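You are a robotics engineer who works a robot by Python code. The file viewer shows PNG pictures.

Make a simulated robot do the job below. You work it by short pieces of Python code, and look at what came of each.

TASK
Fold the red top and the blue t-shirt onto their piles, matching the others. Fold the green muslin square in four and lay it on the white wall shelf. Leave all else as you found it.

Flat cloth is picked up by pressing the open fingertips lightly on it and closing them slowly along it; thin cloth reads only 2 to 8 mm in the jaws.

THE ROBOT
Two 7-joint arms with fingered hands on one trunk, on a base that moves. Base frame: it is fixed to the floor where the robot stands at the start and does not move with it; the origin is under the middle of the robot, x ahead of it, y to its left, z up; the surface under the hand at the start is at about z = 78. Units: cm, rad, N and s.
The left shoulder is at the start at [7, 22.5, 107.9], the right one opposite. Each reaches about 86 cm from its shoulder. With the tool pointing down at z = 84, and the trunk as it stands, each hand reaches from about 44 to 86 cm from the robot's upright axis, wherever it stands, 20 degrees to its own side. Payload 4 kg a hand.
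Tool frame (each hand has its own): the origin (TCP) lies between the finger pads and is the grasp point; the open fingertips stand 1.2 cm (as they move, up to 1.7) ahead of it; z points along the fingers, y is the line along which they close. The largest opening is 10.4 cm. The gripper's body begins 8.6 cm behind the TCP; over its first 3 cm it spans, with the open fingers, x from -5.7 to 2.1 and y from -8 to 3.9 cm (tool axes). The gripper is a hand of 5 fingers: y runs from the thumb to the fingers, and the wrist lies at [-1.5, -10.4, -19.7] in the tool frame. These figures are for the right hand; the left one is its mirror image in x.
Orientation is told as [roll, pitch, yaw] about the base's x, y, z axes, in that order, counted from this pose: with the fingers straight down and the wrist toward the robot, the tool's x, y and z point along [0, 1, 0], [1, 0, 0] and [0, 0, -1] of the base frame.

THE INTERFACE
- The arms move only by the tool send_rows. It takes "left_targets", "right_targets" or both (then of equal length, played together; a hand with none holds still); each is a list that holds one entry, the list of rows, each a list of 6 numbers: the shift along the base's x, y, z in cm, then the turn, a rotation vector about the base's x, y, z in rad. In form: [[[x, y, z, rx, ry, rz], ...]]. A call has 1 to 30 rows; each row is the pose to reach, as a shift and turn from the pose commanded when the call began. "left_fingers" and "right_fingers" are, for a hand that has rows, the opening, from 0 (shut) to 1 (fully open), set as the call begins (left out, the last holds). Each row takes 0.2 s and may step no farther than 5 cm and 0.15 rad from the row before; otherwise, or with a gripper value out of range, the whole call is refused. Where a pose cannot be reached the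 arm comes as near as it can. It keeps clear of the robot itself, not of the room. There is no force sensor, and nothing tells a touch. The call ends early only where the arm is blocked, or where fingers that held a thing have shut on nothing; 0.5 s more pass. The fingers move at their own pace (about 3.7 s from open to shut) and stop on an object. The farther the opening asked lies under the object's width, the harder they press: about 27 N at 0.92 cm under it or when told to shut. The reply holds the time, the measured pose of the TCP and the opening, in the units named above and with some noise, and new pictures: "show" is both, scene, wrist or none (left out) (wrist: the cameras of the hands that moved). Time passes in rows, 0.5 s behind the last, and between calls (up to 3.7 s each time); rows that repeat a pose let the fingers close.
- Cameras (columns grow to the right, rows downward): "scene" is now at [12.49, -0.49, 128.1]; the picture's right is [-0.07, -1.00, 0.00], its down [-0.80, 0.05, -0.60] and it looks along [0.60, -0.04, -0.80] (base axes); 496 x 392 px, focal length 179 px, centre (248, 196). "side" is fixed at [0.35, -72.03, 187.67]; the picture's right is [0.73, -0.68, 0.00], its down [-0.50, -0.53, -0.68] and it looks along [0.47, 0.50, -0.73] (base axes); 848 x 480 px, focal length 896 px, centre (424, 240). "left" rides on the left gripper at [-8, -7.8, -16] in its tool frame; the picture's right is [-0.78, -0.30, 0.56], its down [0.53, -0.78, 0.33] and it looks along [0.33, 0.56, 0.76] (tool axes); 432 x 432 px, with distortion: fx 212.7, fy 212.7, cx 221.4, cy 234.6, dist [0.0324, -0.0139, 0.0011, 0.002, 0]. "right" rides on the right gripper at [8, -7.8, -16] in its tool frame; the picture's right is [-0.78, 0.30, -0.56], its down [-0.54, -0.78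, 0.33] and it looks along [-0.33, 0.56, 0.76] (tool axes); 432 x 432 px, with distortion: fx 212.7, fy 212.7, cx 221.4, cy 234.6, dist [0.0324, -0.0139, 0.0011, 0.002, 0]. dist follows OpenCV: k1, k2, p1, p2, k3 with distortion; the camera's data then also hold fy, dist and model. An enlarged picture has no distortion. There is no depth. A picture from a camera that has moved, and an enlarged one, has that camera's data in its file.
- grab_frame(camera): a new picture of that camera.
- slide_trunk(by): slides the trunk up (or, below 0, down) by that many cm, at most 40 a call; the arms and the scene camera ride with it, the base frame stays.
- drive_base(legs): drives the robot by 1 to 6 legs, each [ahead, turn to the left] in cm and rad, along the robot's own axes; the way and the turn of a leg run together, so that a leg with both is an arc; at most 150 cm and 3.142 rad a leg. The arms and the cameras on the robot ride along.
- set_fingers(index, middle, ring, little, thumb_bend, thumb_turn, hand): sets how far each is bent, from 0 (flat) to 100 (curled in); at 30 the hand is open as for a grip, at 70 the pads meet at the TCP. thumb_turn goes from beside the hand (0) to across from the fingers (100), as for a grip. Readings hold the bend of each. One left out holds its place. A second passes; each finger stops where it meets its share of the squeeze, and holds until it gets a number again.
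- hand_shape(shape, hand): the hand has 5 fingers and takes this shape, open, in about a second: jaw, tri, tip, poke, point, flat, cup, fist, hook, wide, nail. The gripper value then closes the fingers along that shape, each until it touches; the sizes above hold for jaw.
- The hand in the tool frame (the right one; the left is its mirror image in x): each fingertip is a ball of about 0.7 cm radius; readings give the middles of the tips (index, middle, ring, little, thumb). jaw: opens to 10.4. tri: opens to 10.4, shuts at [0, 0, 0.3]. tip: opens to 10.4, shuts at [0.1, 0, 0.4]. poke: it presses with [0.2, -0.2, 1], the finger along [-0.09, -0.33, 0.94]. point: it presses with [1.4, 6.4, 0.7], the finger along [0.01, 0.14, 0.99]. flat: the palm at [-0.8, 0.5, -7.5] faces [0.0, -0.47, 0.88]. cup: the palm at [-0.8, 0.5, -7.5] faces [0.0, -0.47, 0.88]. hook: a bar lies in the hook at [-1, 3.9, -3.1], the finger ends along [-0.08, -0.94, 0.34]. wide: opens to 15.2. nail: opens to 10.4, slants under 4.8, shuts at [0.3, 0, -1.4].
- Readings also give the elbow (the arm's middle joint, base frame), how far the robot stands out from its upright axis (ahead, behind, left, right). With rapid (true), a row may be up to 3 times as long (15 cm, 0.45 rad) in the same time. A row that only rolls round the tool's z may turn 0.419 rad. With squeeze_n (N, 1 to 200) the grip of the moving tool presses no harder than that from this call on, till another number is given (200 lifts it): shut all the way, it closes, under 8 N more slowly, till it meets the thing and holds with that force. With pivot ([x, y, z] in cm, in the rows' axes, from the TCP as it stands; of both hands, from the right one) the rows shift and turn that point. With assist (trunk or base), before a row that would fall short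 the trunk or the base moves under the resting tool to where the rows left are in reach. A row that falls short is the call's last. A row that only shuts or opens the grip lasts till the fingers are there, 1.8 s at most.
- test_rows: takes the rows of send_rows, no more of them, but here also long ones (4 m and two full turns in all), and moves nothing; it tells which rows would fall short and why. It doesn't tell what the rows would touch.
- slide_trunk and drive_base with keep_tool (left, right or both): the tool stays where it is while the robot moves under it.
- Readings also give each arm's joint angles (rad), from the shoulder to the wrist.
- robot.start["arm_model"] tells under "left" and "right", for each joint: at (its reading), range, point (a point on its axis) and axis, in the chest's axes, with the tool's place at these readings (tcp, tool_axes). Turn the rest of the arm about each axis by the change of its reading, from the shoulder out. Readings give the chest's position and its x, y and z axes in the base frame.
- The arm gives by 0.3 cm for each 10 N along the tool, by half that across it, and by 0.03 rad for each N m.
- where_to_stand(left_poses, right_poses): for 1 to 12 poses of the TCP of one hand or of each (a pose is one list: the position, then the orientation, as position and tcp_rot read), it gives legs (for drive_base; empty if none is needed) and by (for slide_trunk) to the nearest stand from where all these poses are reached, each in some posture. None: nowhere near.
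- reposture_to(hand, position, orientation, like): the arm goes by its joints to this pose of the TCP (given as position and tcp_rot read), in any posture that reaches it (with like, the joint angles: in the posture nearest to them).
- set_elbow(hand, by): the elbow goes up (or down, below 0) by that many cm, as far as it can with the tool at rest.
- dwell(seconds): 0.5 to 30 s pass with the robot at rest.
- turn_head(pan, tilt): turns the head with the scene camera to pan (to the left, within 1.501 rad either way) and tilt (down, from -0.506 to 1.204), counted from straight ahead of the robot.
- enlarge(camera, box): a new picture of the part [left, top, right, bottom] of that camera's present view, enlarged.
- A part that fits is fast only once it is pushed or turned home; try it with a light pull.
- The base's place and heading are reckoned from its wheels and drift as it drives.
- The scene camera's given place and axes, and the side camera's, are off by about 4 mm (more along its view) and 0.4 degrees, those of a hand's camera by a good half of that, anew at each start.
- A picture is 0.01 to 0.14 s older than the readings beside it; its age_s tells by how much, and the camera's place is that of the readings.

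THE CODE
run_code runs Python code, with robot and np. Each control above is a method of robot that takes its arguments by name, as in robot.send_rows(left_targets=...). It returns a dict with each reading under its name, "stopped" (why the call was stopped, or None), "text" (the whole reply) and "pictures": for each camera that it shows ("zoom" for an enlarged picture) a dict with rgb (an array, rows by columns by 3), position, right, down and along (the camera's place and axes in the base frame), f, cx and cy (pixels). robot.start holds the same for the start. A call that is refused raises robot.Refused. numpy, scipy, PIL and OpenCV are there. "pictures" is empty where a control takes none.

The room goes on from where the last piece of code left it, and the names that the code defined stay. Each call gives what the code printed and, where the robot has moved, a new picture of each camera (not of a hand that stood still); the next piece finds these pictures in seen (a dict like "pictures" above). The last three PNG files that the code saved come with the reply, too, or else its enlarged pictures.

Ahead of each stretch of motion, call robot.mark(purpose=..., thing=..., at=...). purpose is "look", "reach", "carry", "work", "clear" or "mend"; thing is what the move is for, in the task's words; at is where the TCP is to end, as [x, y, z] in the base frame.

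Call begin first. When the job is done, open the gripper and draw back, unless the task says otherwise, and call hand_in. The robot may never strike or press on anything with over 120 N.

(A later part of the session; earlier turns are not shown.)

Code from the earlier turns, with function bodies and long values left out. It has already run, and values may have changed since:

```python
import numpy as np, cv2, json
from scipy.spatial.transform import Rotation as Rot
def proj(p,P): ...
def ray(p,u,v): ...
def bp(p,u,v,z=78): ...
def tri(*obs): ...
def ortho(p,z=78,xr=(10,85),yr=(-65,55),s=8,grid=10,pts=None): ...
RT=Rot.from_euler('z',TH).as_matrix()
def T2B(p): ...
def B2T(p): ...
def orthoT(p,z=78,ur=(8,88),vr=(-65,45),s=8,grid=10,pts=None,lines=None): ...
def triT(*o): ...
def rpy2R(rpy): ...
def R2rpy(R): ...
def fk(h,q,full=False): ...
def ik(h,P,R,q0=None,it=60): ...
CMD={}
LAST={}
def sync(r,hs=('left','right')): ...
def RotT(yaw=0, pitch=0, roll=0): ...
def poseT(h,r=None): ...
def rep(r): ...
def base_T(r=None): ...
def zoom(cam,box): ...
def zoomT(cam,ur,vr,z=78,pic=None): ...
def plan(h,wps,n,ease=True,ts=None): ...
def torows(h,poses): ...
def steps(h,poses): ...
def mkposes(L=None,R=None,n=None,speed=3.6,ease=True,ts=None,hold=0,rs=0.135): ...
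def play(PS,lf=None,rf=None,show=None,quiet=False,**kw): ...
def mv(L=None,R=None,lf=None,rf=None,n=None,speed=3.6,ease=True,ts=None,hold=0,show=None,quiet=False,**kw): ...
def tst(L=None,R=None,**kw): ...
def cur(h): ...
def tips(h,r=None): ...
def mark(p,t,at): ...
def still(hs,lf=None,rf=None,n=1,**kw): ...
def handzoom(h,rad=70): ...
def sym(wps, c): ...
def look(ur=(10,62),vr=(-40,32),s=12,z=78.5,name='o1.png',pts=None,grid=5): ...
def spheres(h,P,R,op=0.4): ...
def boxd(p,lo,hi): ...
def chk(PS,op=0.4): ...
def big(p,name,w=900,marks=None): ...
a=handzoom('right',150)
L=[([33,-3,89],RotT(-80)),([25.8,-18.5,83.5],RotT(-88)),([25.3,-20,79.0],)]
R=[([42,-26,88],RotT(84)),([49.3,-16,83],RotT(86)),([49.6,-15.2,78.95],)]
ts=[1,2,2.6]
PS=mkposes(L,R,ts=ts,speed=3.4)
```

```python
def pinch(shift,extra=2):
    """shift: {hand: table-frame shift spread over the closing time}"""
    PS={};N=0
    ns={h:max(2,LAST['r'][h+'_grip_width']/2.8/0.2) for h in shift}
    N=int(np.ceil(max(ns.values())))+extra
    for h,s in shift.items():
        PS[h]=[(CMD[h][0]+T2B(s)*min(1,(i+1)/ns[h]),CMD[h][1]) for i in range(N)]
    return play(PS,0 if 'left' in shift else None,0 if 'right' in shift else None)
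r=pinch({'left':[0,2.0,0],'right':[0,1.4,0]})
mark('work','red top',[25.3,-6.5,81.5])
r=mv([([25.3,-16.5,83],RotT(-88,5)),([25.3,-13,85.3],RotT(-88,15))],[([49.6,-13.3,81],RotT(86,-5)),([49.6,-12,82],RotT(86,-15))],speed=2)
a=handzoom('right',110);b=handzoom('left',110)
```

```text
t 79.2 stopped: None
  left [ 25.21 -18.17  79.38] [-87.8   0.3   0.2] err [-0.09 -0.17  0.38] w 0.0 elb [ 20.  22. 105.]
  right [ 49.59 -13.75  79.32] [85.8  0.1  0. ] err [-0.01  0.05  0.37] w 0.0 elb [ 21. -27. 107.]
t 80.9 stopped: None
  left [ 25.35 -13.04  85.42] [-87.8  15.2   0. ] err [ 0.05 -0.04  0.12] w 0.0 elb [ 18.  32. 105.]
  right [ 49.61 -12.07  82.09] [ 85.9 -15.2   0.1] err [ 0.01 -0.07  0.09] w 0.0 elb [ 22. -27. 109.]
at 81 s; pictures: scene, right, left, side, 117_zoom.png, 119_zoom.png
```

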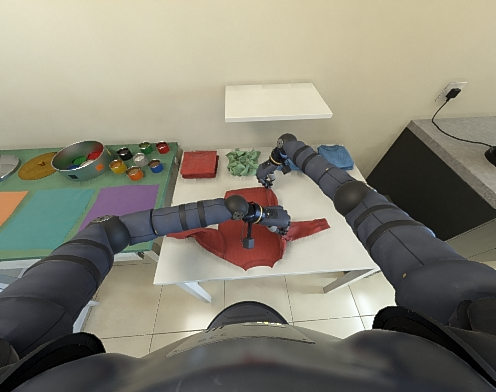

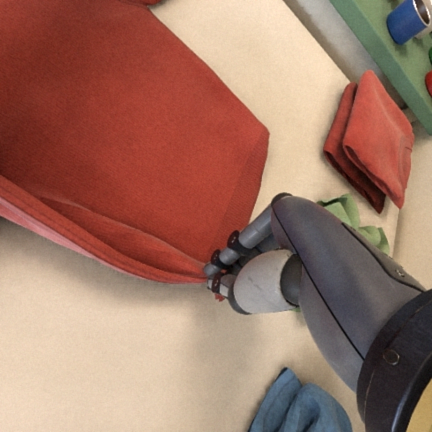

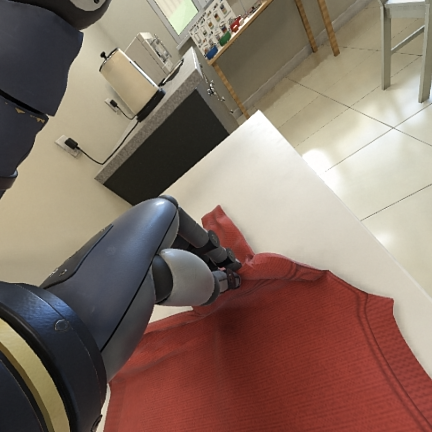

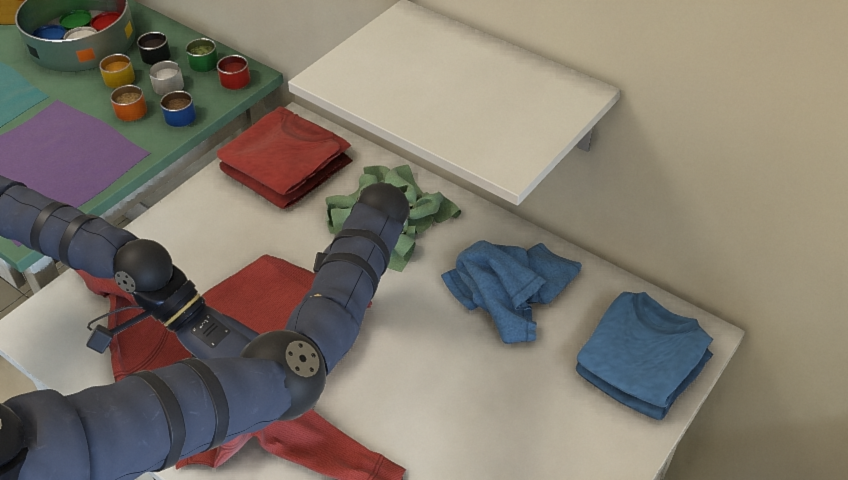

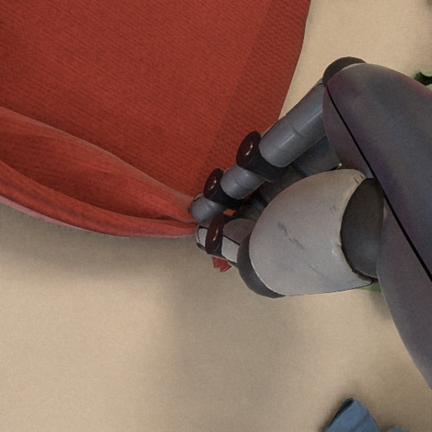

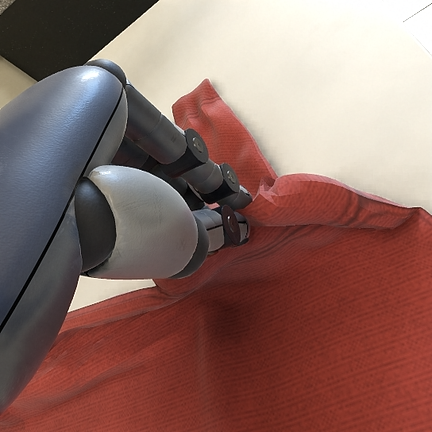

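```python
r=mv([([25.3,-9.5,84.3],RotT(-88,23)),([25.3,-6.3,81.3],RotT(-88,30))],[([49.6,-10.3,81.8],RotT(86,-23)),([49.6,-8.6,80.8],RotT(86,-30))],speed=2)
zz=look(vr=(-48,36),s=10)
orthoT(seen['right'],z=79,ur=(10,62),vr=(-30,15),s=12,grid=5).save('o2.png')
orthoT(seen['left'],z=79,ur=(10,62),vr=(-30,15),s=12,grid=5).save('o3.png')
```

```text
t 82.8 stopped: None
  left [25.32 -6.29 81.36] [-87.6  29.8  -0.1] err [0.02 0.01 0.06] w 0.0 elb [ 11.  39. 101.]
  right [49.59 -8.6  80.91] [ 85.7 -29.7  -0.1] err [-0.01  0.    0.11] w 0.0 elb [ 23. -19. 111.]
at 83 s; pictures: scene, right, left, side, o1.png, o2.png, o3.png
```

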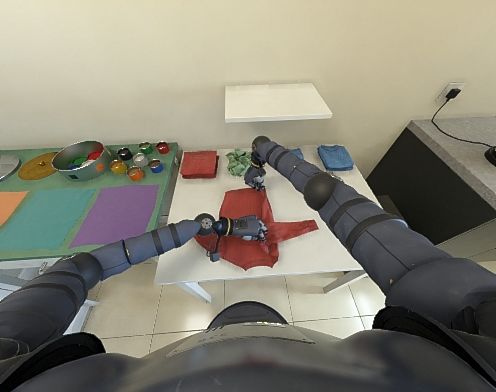

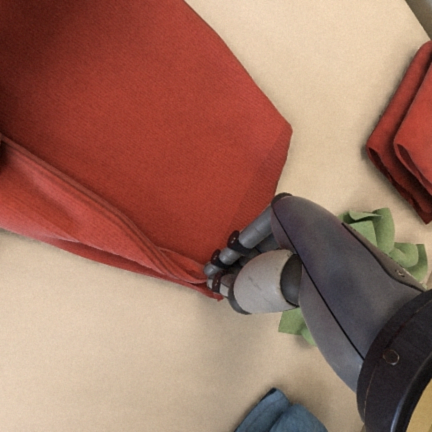

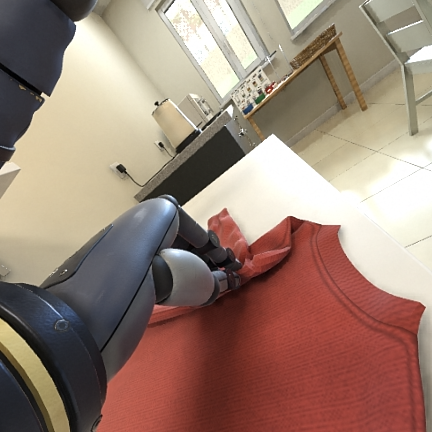

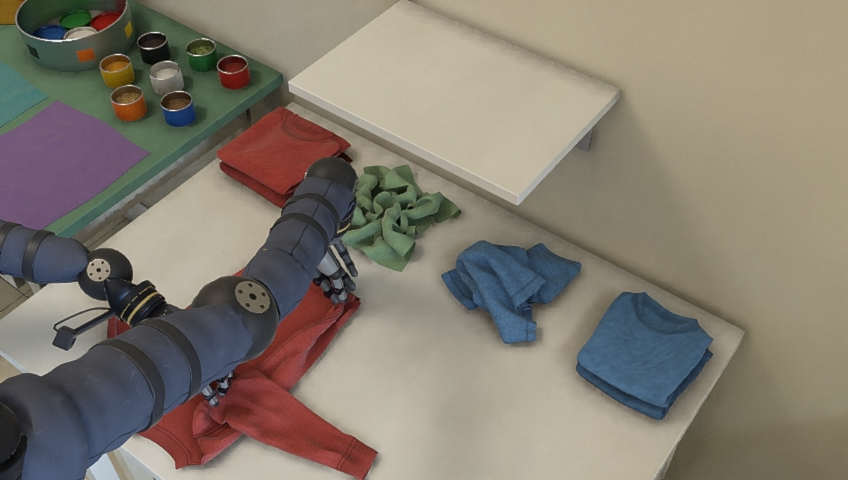

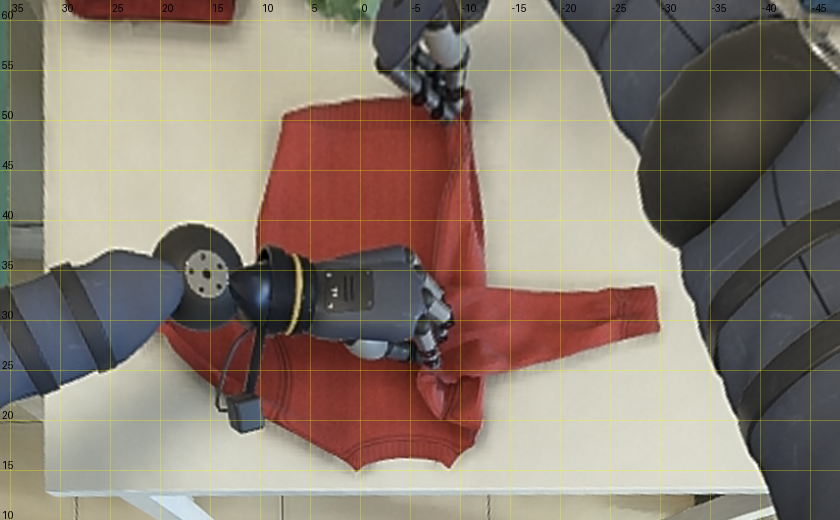

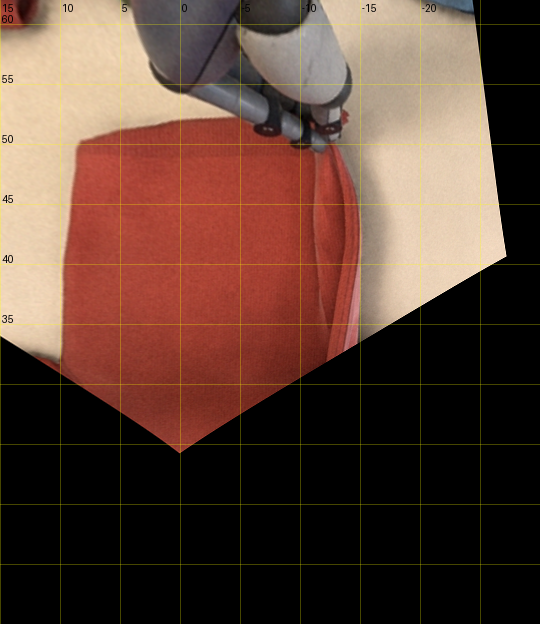

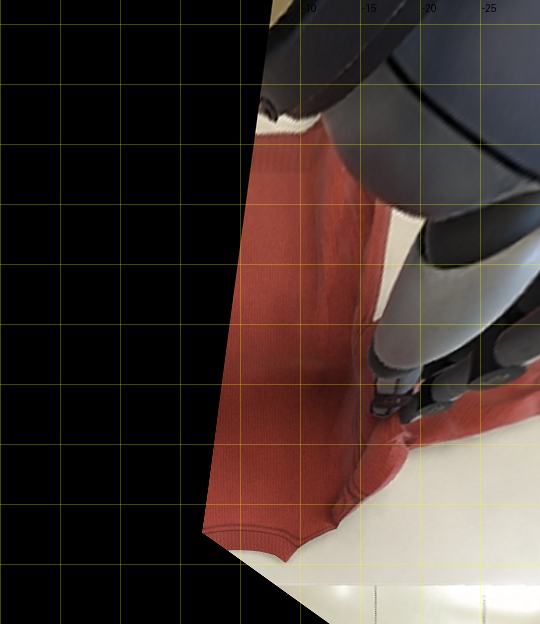

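```python
mark('clear','red top',[40,-20,87])
r=mv([([25.3,-6.3,81.0],)],[([49.6,-8.8,80.6],)],lf=0.25,rf=0.22,n=5,quiet=True)
mark('reach','red top',[31,-27.3,79.3])
L=[([25.3,-5.5,86],RotT(-88,28)),([34,4,90],RotT(-87,12)),([42,12,89],RotT(-86,0))]
R=[([49.4,-8.6,85.5],RotT(84,-25)),([40,-20,88],RotT(40,-10)),([31.2,-27.2,82.5],RotT(3,0))]
PS=mkposes(L,R,ts=[1,2.6,4.2]);chk(PS,.4)
r=play(PS,0.3,0.36)
zz=look(vr=(-48,36),s=10)
def handortho(h,name,z=79,ur=None,vr=None,s=24,pts=None):
    p=robot.grab_frame(camera=h)['pictures'][h];c=cur(h)
    ur=ur or (c[0]-14,c[0]+14);vr=vr or (c[1]-16,c[1]+16)
    orthoT(p,z=z,ur=ur,vr=vr,s=s,grid=5,pts=tips(h) if pts is None else pts).save(name)
handortho('right','o2.png')
```

```text
clear: hands 8.8 shelf 1.2 table(body) 2.7 wall 26.8
t 88.7 stopped: None
  left [41.97 11.98 89.12] [-85.9  -0.    0. ] err [-0.03 -0.02  0.12] w 3.1 elb [ 19.  42. 114.]
  right [ 31.19 -27.14  82.66] [3.  0.1 0.1] err [-0.01  0.06  0.16] w 3.86 elb [ -2. -49. 107.]
at 89 s; pictures: scene, right, left, side, o1.png, o2.png
```

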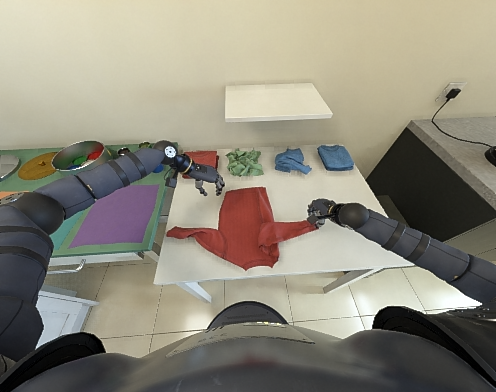

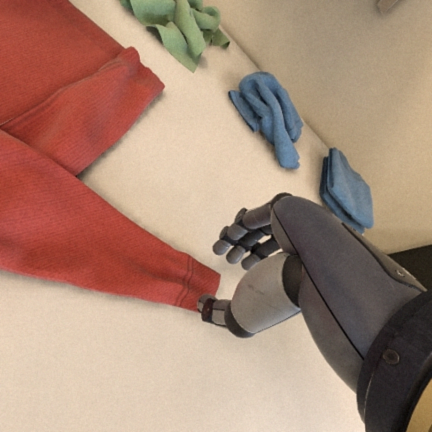

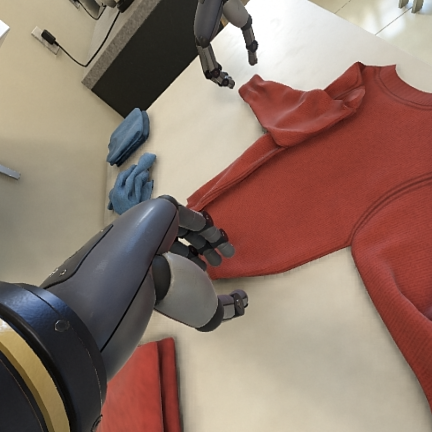

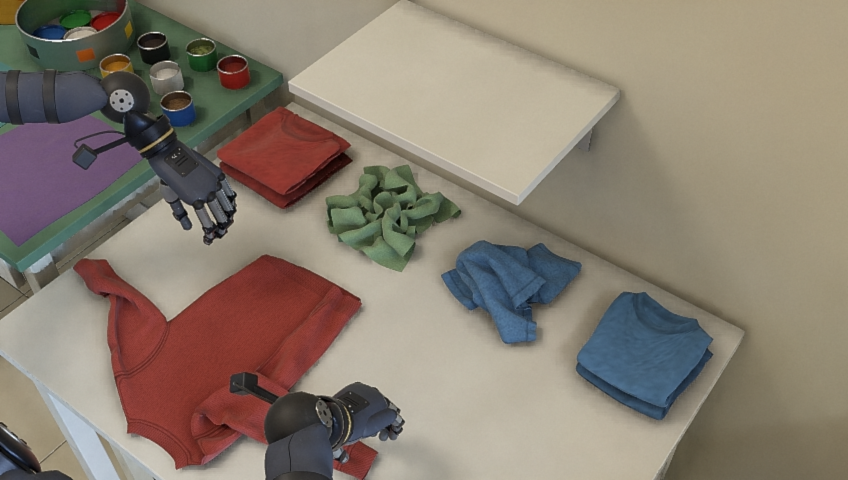

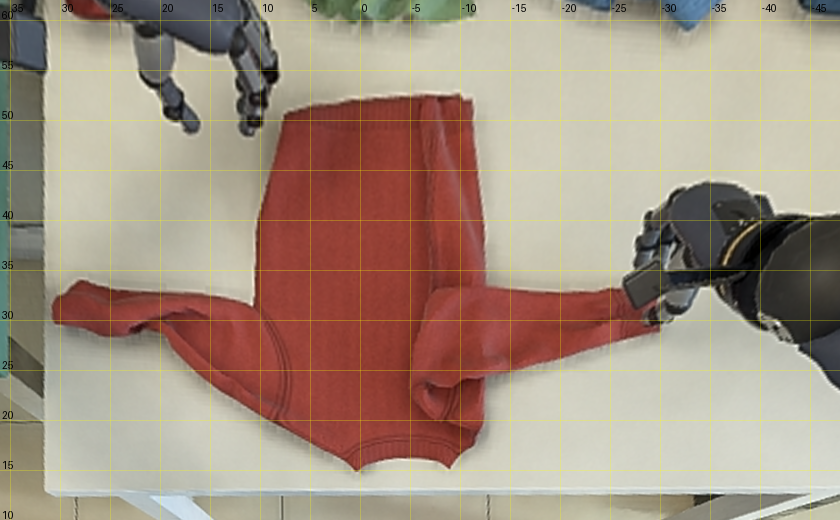

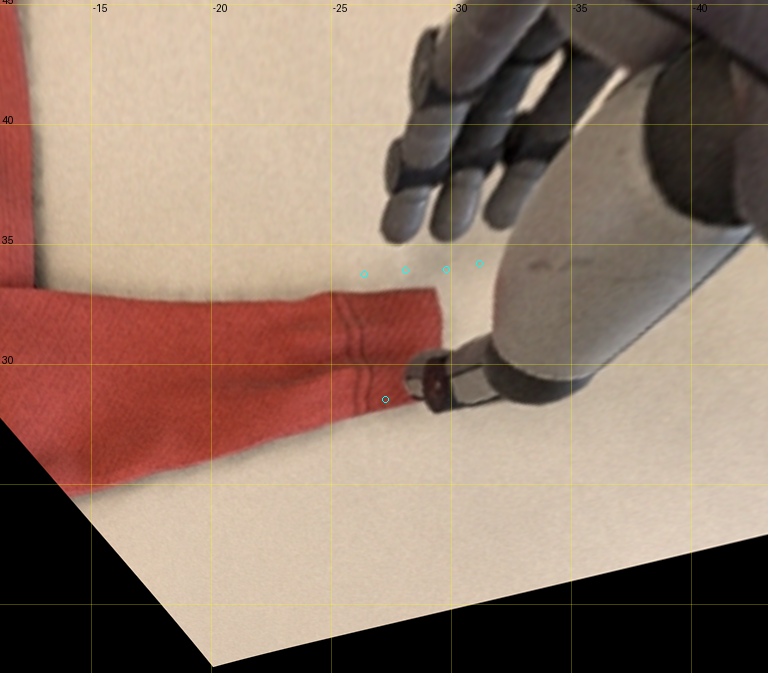

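```python
r=mv(None,[([30.6,-26.8,79.0],)],n=3,quiet=True)
r=pinch({'right':[0,0,0]})
mark('work','red top',[46.3,-6.5,81])
R=[([31.5,-25,84],RotT(8)),([39,-20,86],RotT(38)),([44.5,-12,85],RotT(66)),([46,-5.5,82.5],RotT(85))]
PS=mkposes(None,R,speed=2.6);chk(PS,.1)
r=play(PS)
zz=look(vr=(-48,36),s=10)
```

```text
t 93.4 stopped: None
  left [41.94 12.02 89.15] [-85.9  -0.    0. ] err [-0.06  0.02  0.15] w 3.1 elb [ 19.  42. 114.]
  right [ 30.63 -26.8   79.4 ] [3.  0.3 0. ] err [0.03 0.   0.4 ] w 0.0 elb [ -3. -48. 106.]
clear: hands 8.5 shelf 7.2 table(body) 4.0 wall 31.3
t 97.9 stopped: None
  left [42.   11.99 89.12] [-85.9  -0.    0. ] err [ 0.   -0.01  0.12] w 3.1 elb [ 19.  42. 114.]
  right [45.97 -5.5  82.59] [84.9 -0.  -0.1] err [-0.03  0.    0.09] w 0.0 elb [ 19. -30. 106.]
at 98 s; pictures: scene, right, side, o1.png
```

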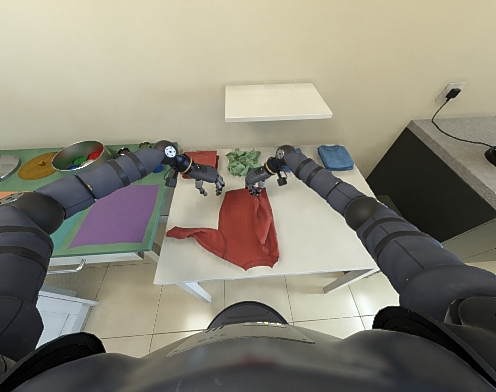

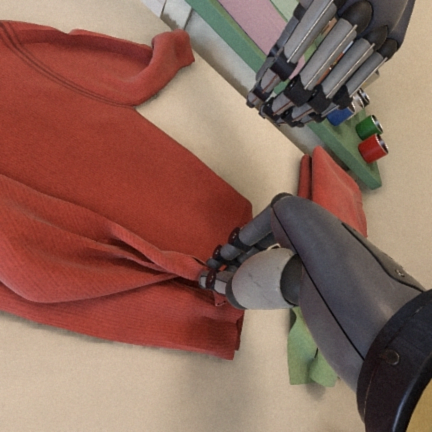

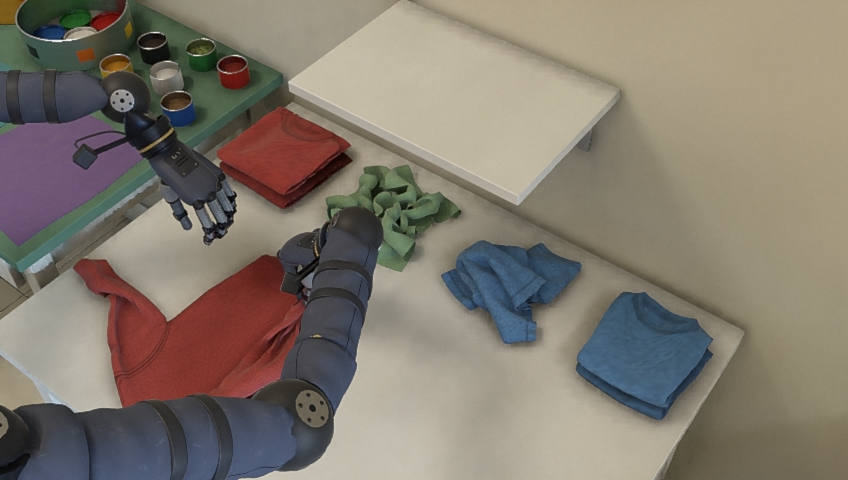

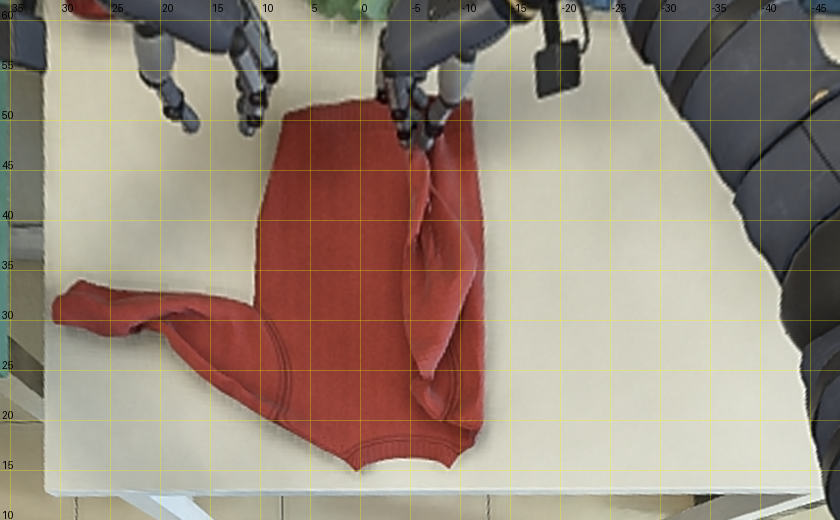

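```python
r=mv(None,[([46.8,-6.2,80.7],)],n=2,quiet=True)
mark('clear','red top',[44,-5,86])
r=still(['right'],None,0.25,n=1,quiet=True)
mark('reach','red top',[25.4,11.2,79.3])
L=[([44,11,88],RotT(-86)),([47.5,7.5,85],RotT(-86)),([48.6,6.4,82],)]
R=[([46,-6,85.5],RotT(85)),([31,2,88],RotT(87)),([25.6,11,82.5],RotT(88))]
ts=[1,2.8,4.3]
PS=mkposes(L,R,ts=ts,speed=3.4);chk(PS,.4)
tst(L+[([48.6,6.4,79],),([48.6,2.3,81],RotT(-86,-30))],R+[([25.4,11.2,79],),([25.4,-1.3,81.3],RotT(88,30))],ts=ts+[5,7])
r=play(PS,0.28,0.4)
handortho('left','o1.png');handortho('right','o2.png')
a=handzoom('left',90);big(a,'o3.png',700)
```

```text
clear: hands 2.5 shelf 5.9 table(body) 5.2 wall 28.5
26 rows: left hand would fall short: row 25, 26 (row 25: the arm is stretched; short by 0.6 cm and 0.035 rad; the last pose is in reach with the trunk moved by -5.0 cm; with assist the robot looks for a place from which the rows are in reach)
t 103.8 stopped: None
  left [48.57  6.34 82.08] [-85.9  -0.   -0.1] err [-0.03 -0.06  0.08] w 3.01 elb [ 22.  30. 110.]
  right [25.54 10.97 82.61] [87.8  0.2  0. ] err [-0.06 -0.03  0.11] w 4.09 elb [ 15. -28. 100.]
at 104 s; pictures: scene, right, left, side, o1.png, o2.png, o3.png
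```

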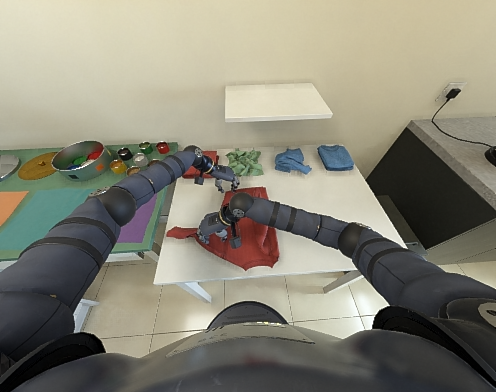

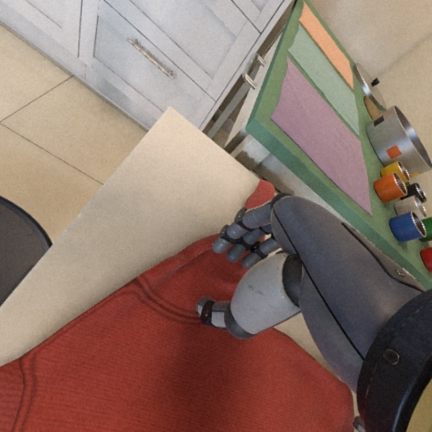

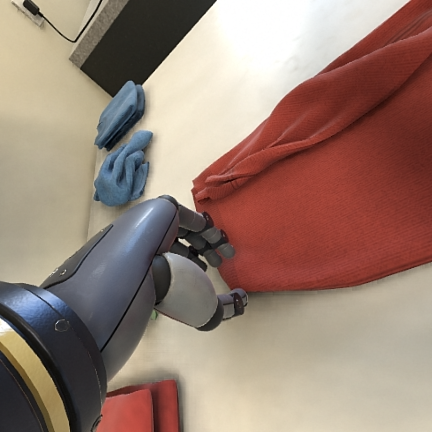

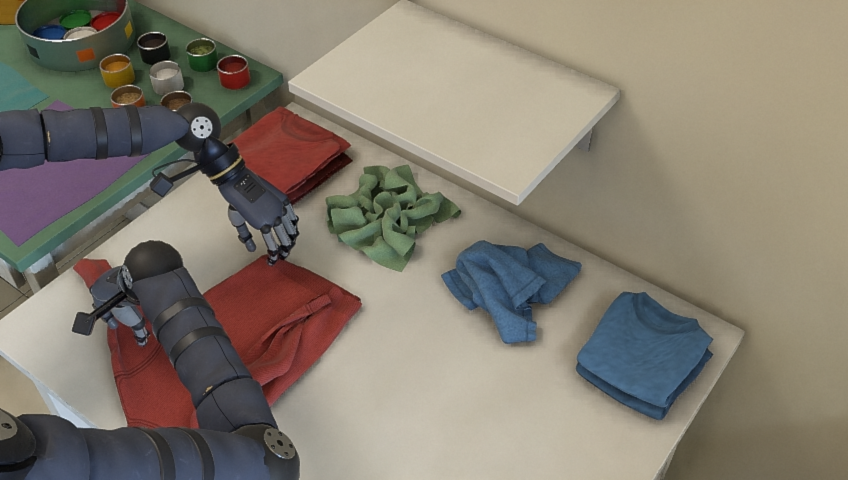

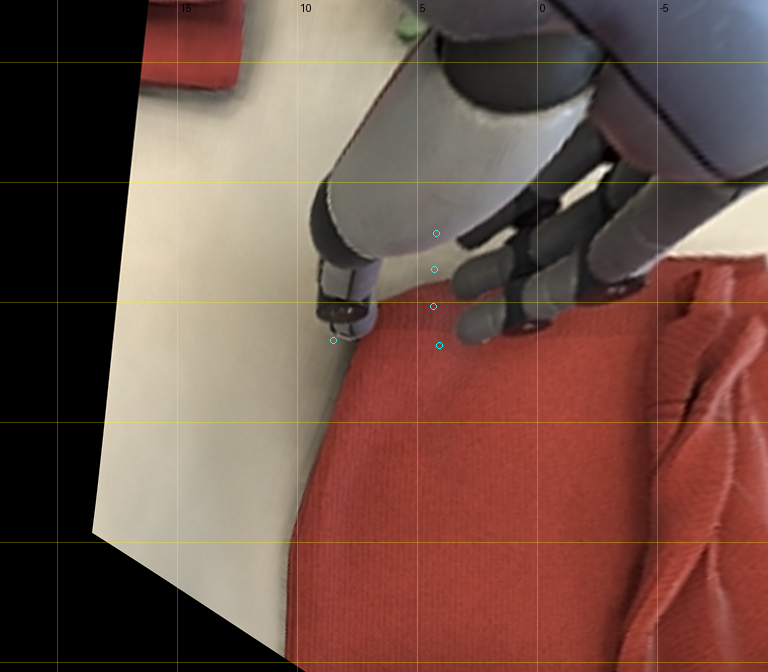

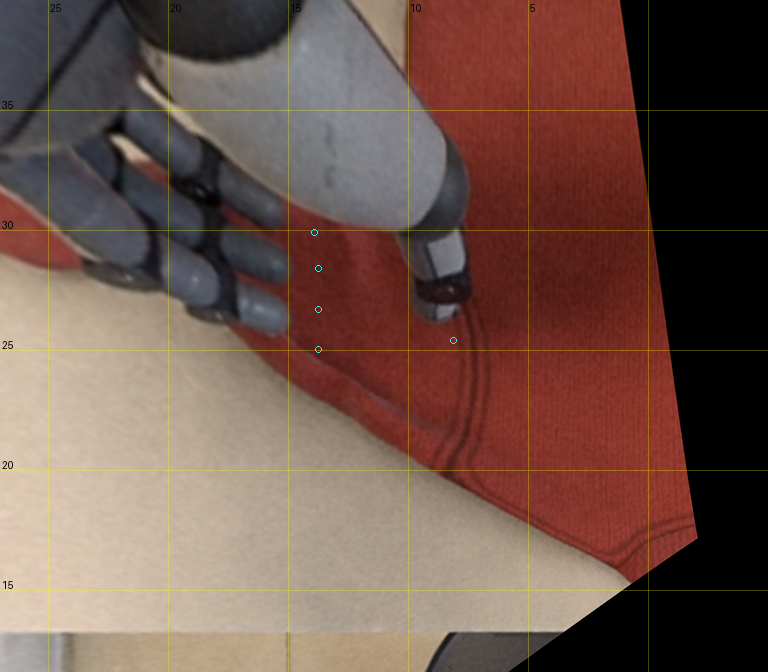

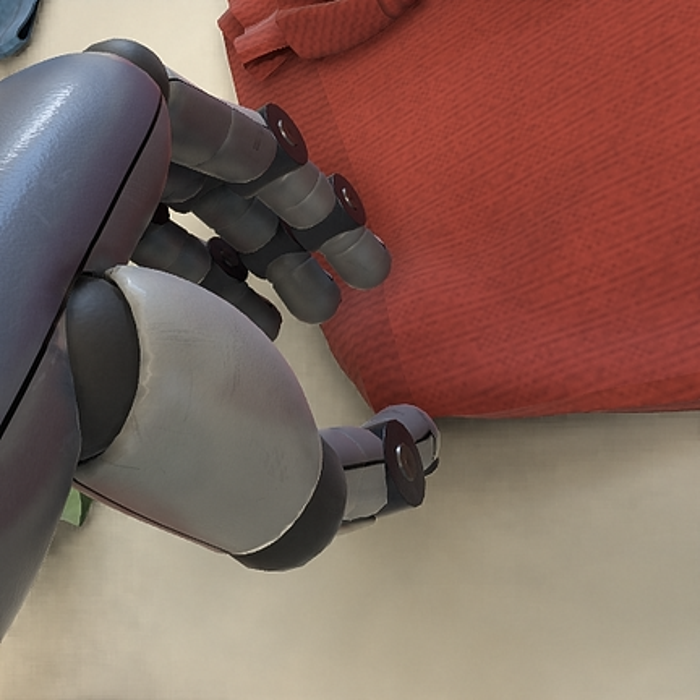

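```python
r=mv([([48.3,6.1,78.95],)],[([25.4,11.0,79.0],)],n=3,quiet=True)
r=pinch({'left':[0,-1.3,0],'right':[0,-2.0,0]})
mark('work','red top',[25.4,-1.3,81.5])
L=[([48.3,4.5,81],RotT(-84,-4)),([48.3,3.6,81.9],RotT(-82,-10)),([48.3,2.5,81.7],RotT(-81,-15)),([48.3,1.6,80.8],RotT(-80,-20))]
R=[([25.4,7.8,83],RotT(88,5)),([25.4,4.7,85],RotT(88,15)),([25.4,1.5,84.2],RotT(88,23)),([25.4,-1.3,81.4],RotT(88,30))]
ts=[1,2,3,4]
tst(L,R,ts=ts,speed=2)
PS=mkposes(L,R,ts=ts,speed=2);chk(PS,0)
r=play(PS)
zz=look(vr=(-30,36),s=12)
```

```text
t 107.4 stopped: None
  left [48.28  4.69 79.38] [-85.9   0.2   0.1] err [-0.02 -0.11  0.43] w 0.0 elb [ 22.  27. 109.]
  right [25.33  9.13 79.41] [87.8  0.4 -0.1] err [-0.07  0.13  0.41] w 0.0 elb [ 13. -30. 100.]
10 rows: every row is in reach
clear: hands 6.9 shelf 4.5 table(body) 3.3 wall 28.6
t 110.1 stopped: None
  left [48.35  1.61 80.93] [-79.9 -19.9   0.1] err [0.05 0.01 0.13] w 0.0 elb [ 24.  20. 113.]
  right [25.35 -1.32 81.47] [88.1 30.2 -0.2] err [-0.05 -0.02  0.07] w 0.0 elb [  3. -41.  99.]
at 110 s; pictures: scene, right, left, side, o1.png
```

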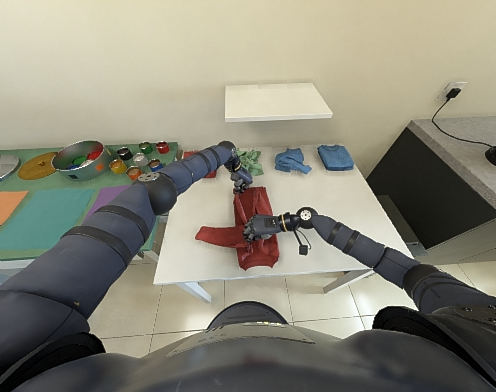

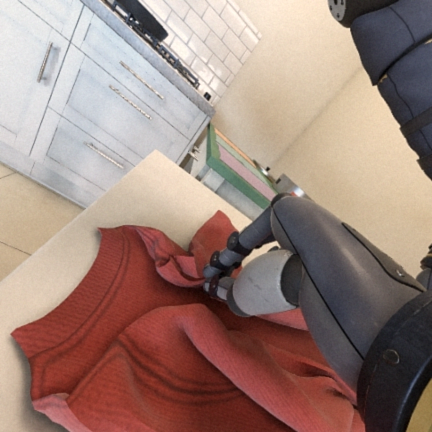

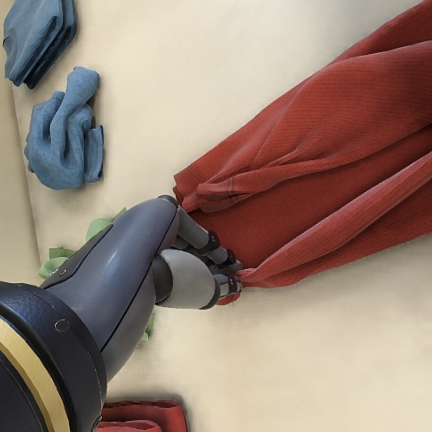

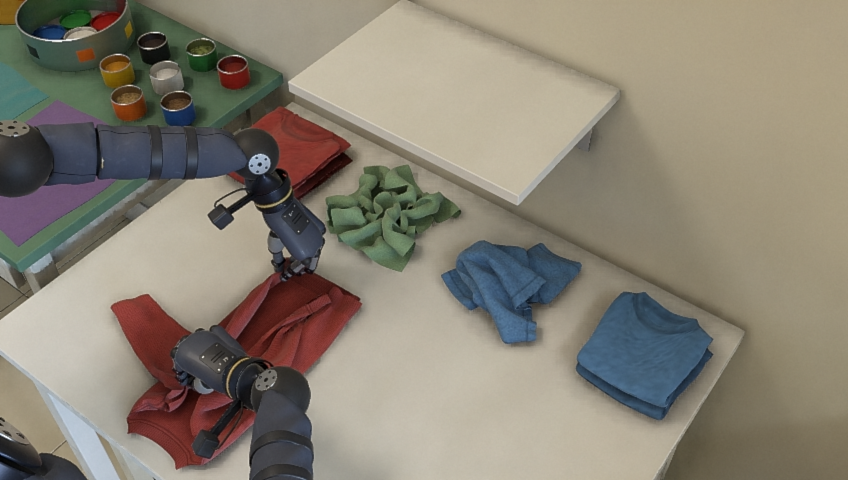

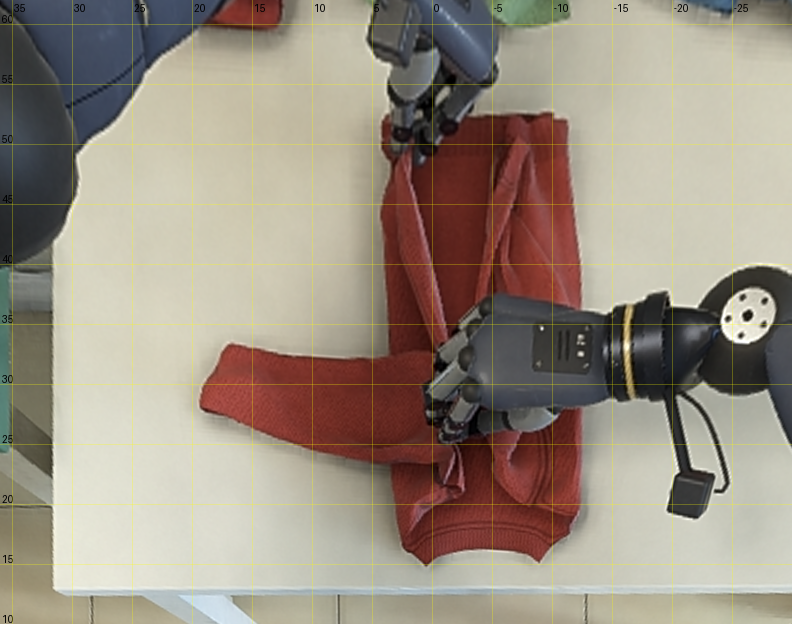

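```python
mark('clear','red top',[24,-14,88])
r=mv([([48.3,1.7,80.6],)],[([25.4,-1.3,81.2],)],lf=0.22,rf=0.22,n=5,quiet=True)
mark('reach','red top',[30.3,16.3,79.3])
R=[([25.2,-2,86.5],RotT(88,28)),([23,-10,89],RotT(80,15)),([21,-17,89],RotT(70,5))]
L=[([48,1.6,85.5],RotT(-79,-18)),([40,11,88],RotT(-40,-8)),([30.4,16.4,82.5],RotT(-3,0))]
PS=mkposes(L,R,ts=[1,2.6,4.2]);chk(PS,.4)
r=play(PS,0.45,0.36)
zz=look(vr=(-30,36),s=12)
handortho('left','o2.png')
```

```text
clear: hands 10.0 shelf 3.2 table(body) 3.5 wall 28.6
t 116.0 stopped: None
  left [30.41 16.33 82.61] [-3.   0.1  0.1] err [ 0.01 -0.07  0.11] w 4.67 elb [ 13.  47. 112.]
  right [ 21.01 -17.04  89.13] [69.7  5.   0. ] err [ 0.01 -0.04  0.13] w 3.63 elb [ -1. -52. 114.]
at 116 s; pictures: scene, right, left, side, o1.png, o2.png
```

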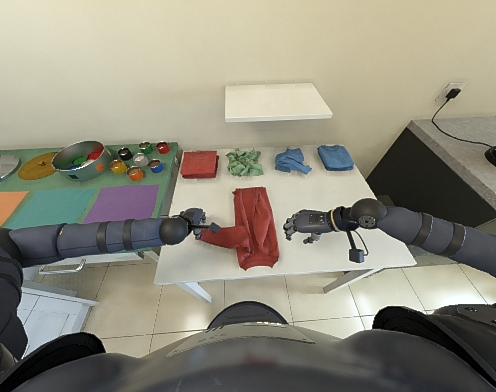

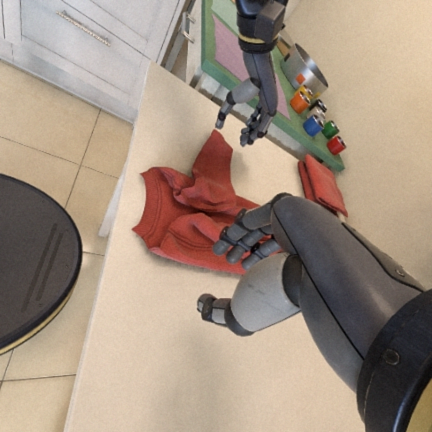

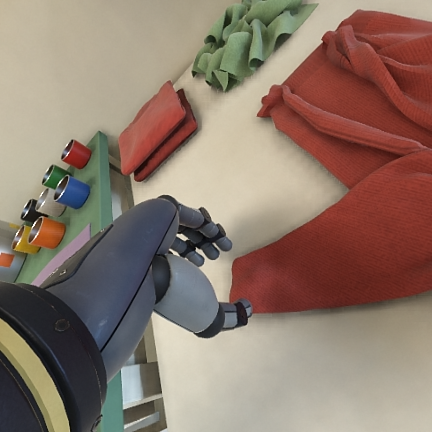

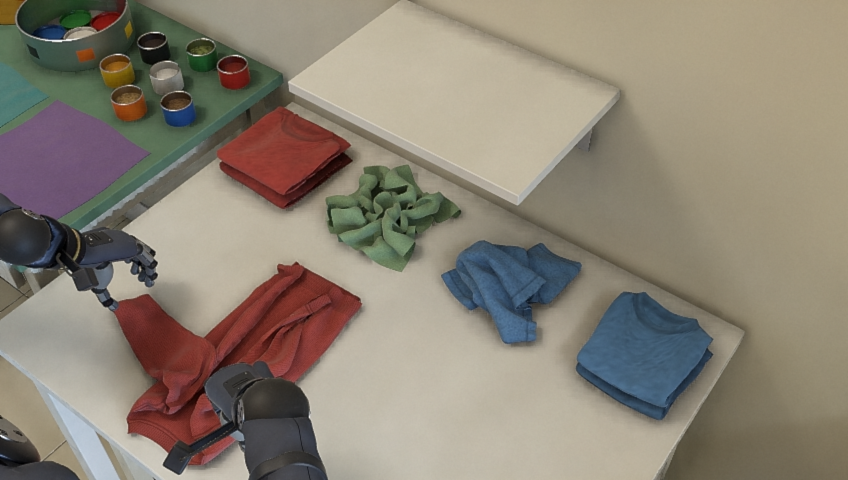

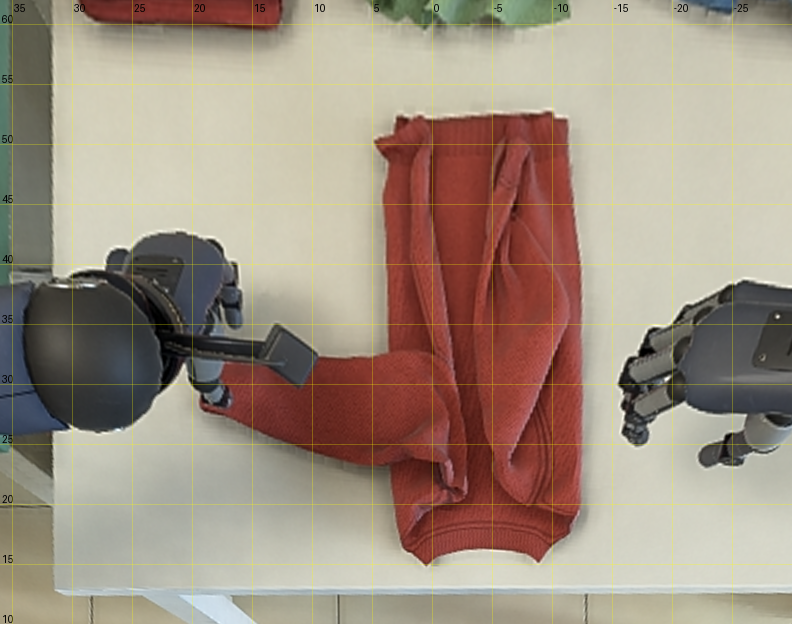

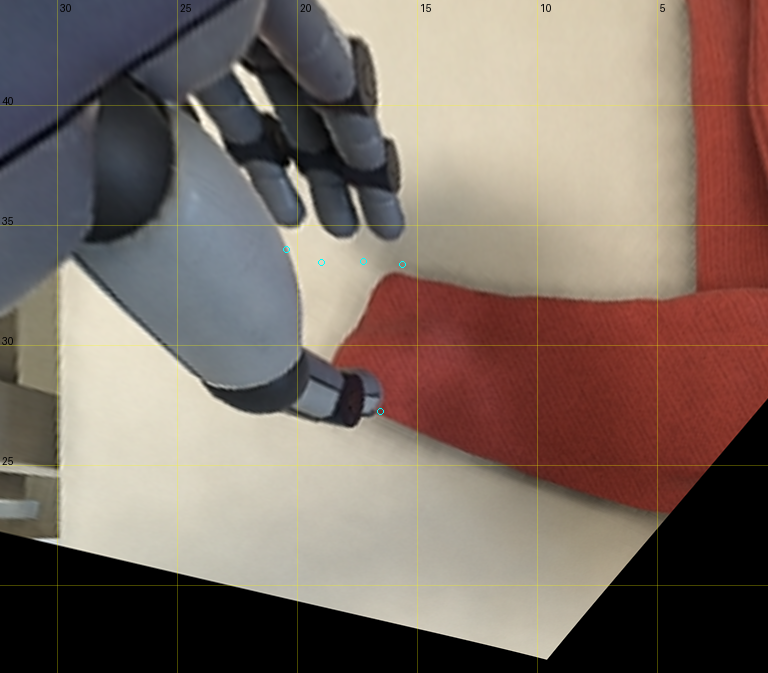

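```python
r=mv([([29.8,15.3,79.05],)],None,n=3,quiet=True)
r=pinch({'left':[0,0,0]})
mark('work','red top',[43.5,-2,81])
L=[([30.6,14,83.5],RotT(-8)),([37,10,85.5],RotT(-38)),([41.7,3.5,84.8],RotT(-66)),([43,-2.6,82.5],RotT(-86))]
PS=mkposes(L,None,speed=2.6);chk(PS,.1)
r=play(PS)
zz=look(vr=(-30,36),s=12)
```

```text
t 121.6 stopped: None
  left [29.78 15.25 79.36] [-3.   0.3 -0. ] err [-0.02 -0.05  0.31] w 0.0 elb [ 13.  46. 110.]
  right [ 20.95 -17.04  89.14] [69.7  5.   0. ] err [-0.05 -0.04  0.14] w 3.63 elb [ -1. -52. 114.]
clear: hands 17.0 shelf 9.9 table(body) 4.1 wall 34.1
t 125.6 stopped: None
  left [42.98 -2.66 82.62] [-86.   -0.1  -0.2] err [-0.02 -0.06  0.12] w 0.0 elb [ 24.  29. 113.]
  right [ 21.01 -17.06  89.12] [69.7  5.   0.1] err [ 0.01 -0.06  0.12] w 3.63 elb [ -1. -52. 114.]
at 126 s; pictures: scene, left, side, o1.png
```

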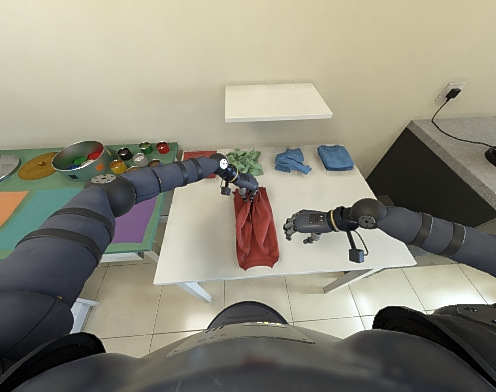

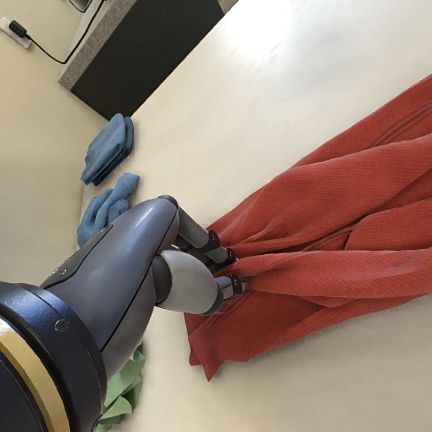

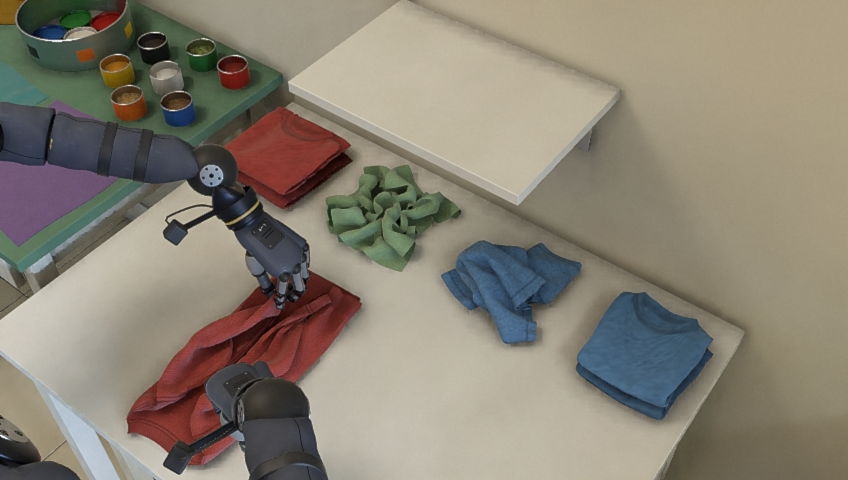

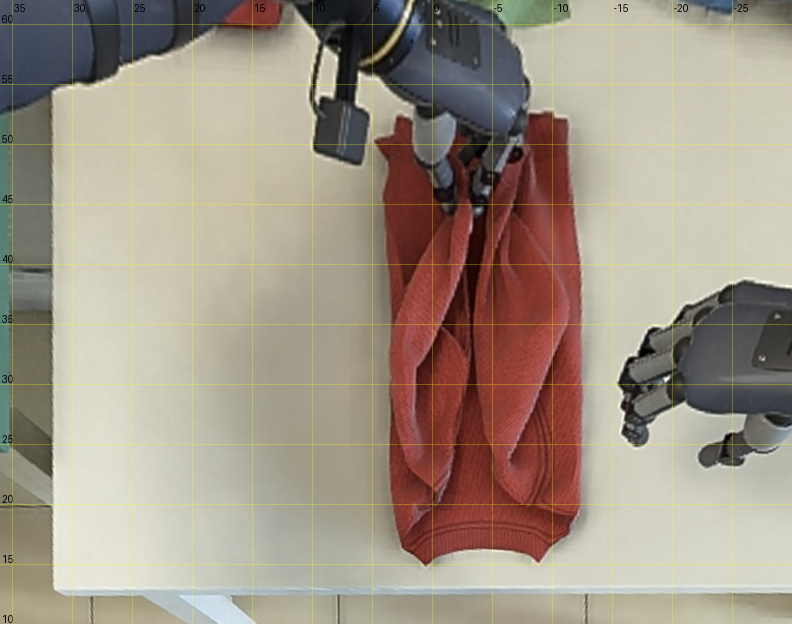

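```python
r=mv([([44,-2.2,80.6],)],None,n=2,quiet=True)
mark('clear','red top',[42,-1,86])
r=still(['left'],0.22,None,n=1,quiet=True)
def RV(phi): return RT@Rot.from_euler('y',phi,degrees=True).as_matrix()@RT.T   # phi>0 tips the fingers toward the robot
mark('reach','red top',[19.6,-10.2,79.5])
L=[([43.5,-1.8,86],RotT(-84)),([29,3,88],RotT(-62,5)),([19.4,1.7,83.3],RotT(-50,8))]
R=[([21,-16.5,88.5],RotT(68,5)),([20,-13,86.5],RotT(58,7)),([19.6,-10.3,83.3],RotT(50,8))]
ts=[1,2.8,4.3]
PS=mkposes(L,R,ts=ts,speed=3.4);chk(PS,.3)
tst(L+[([19.4,1.7,79.3],),([33,1.7,91],RV(15)@RotT(-50,8)),([47,1.7,83],RV(35)@RotT(-50,8))],R+[([19.6,-10.3,79.3],),([33,-10.3,91],RV(15)@RotT(50,8)),([47,-10.3,83],RV(35)@RotT(50,8))],ts=ts+[5,7.5,10])
r=play(PS,0.3,0.3)
handortho('left','o1.png');handortho('right','o2.png')
```

```text
clear: hands 3.9 shelf 8.7 table(body) 5.3 wall 33.2
32 rows: every row is in reach
t 131.2 stopped: None
  left [19.43  1.69 83.41] [-49.8   8.1  -0.1] err [ 0.03 -0.01  0.11] w 3.17 elb [ 13.  43. 107.]
  right [ 19.63 -10.38  83.42] [49.8  7.9  0. ] err [ 0.03 -0.08  0.12] w 3.24 elb [ -4. -48. 104.]
at 131 s; pictures: scene, right, left, side, o1.png, o2.png
```

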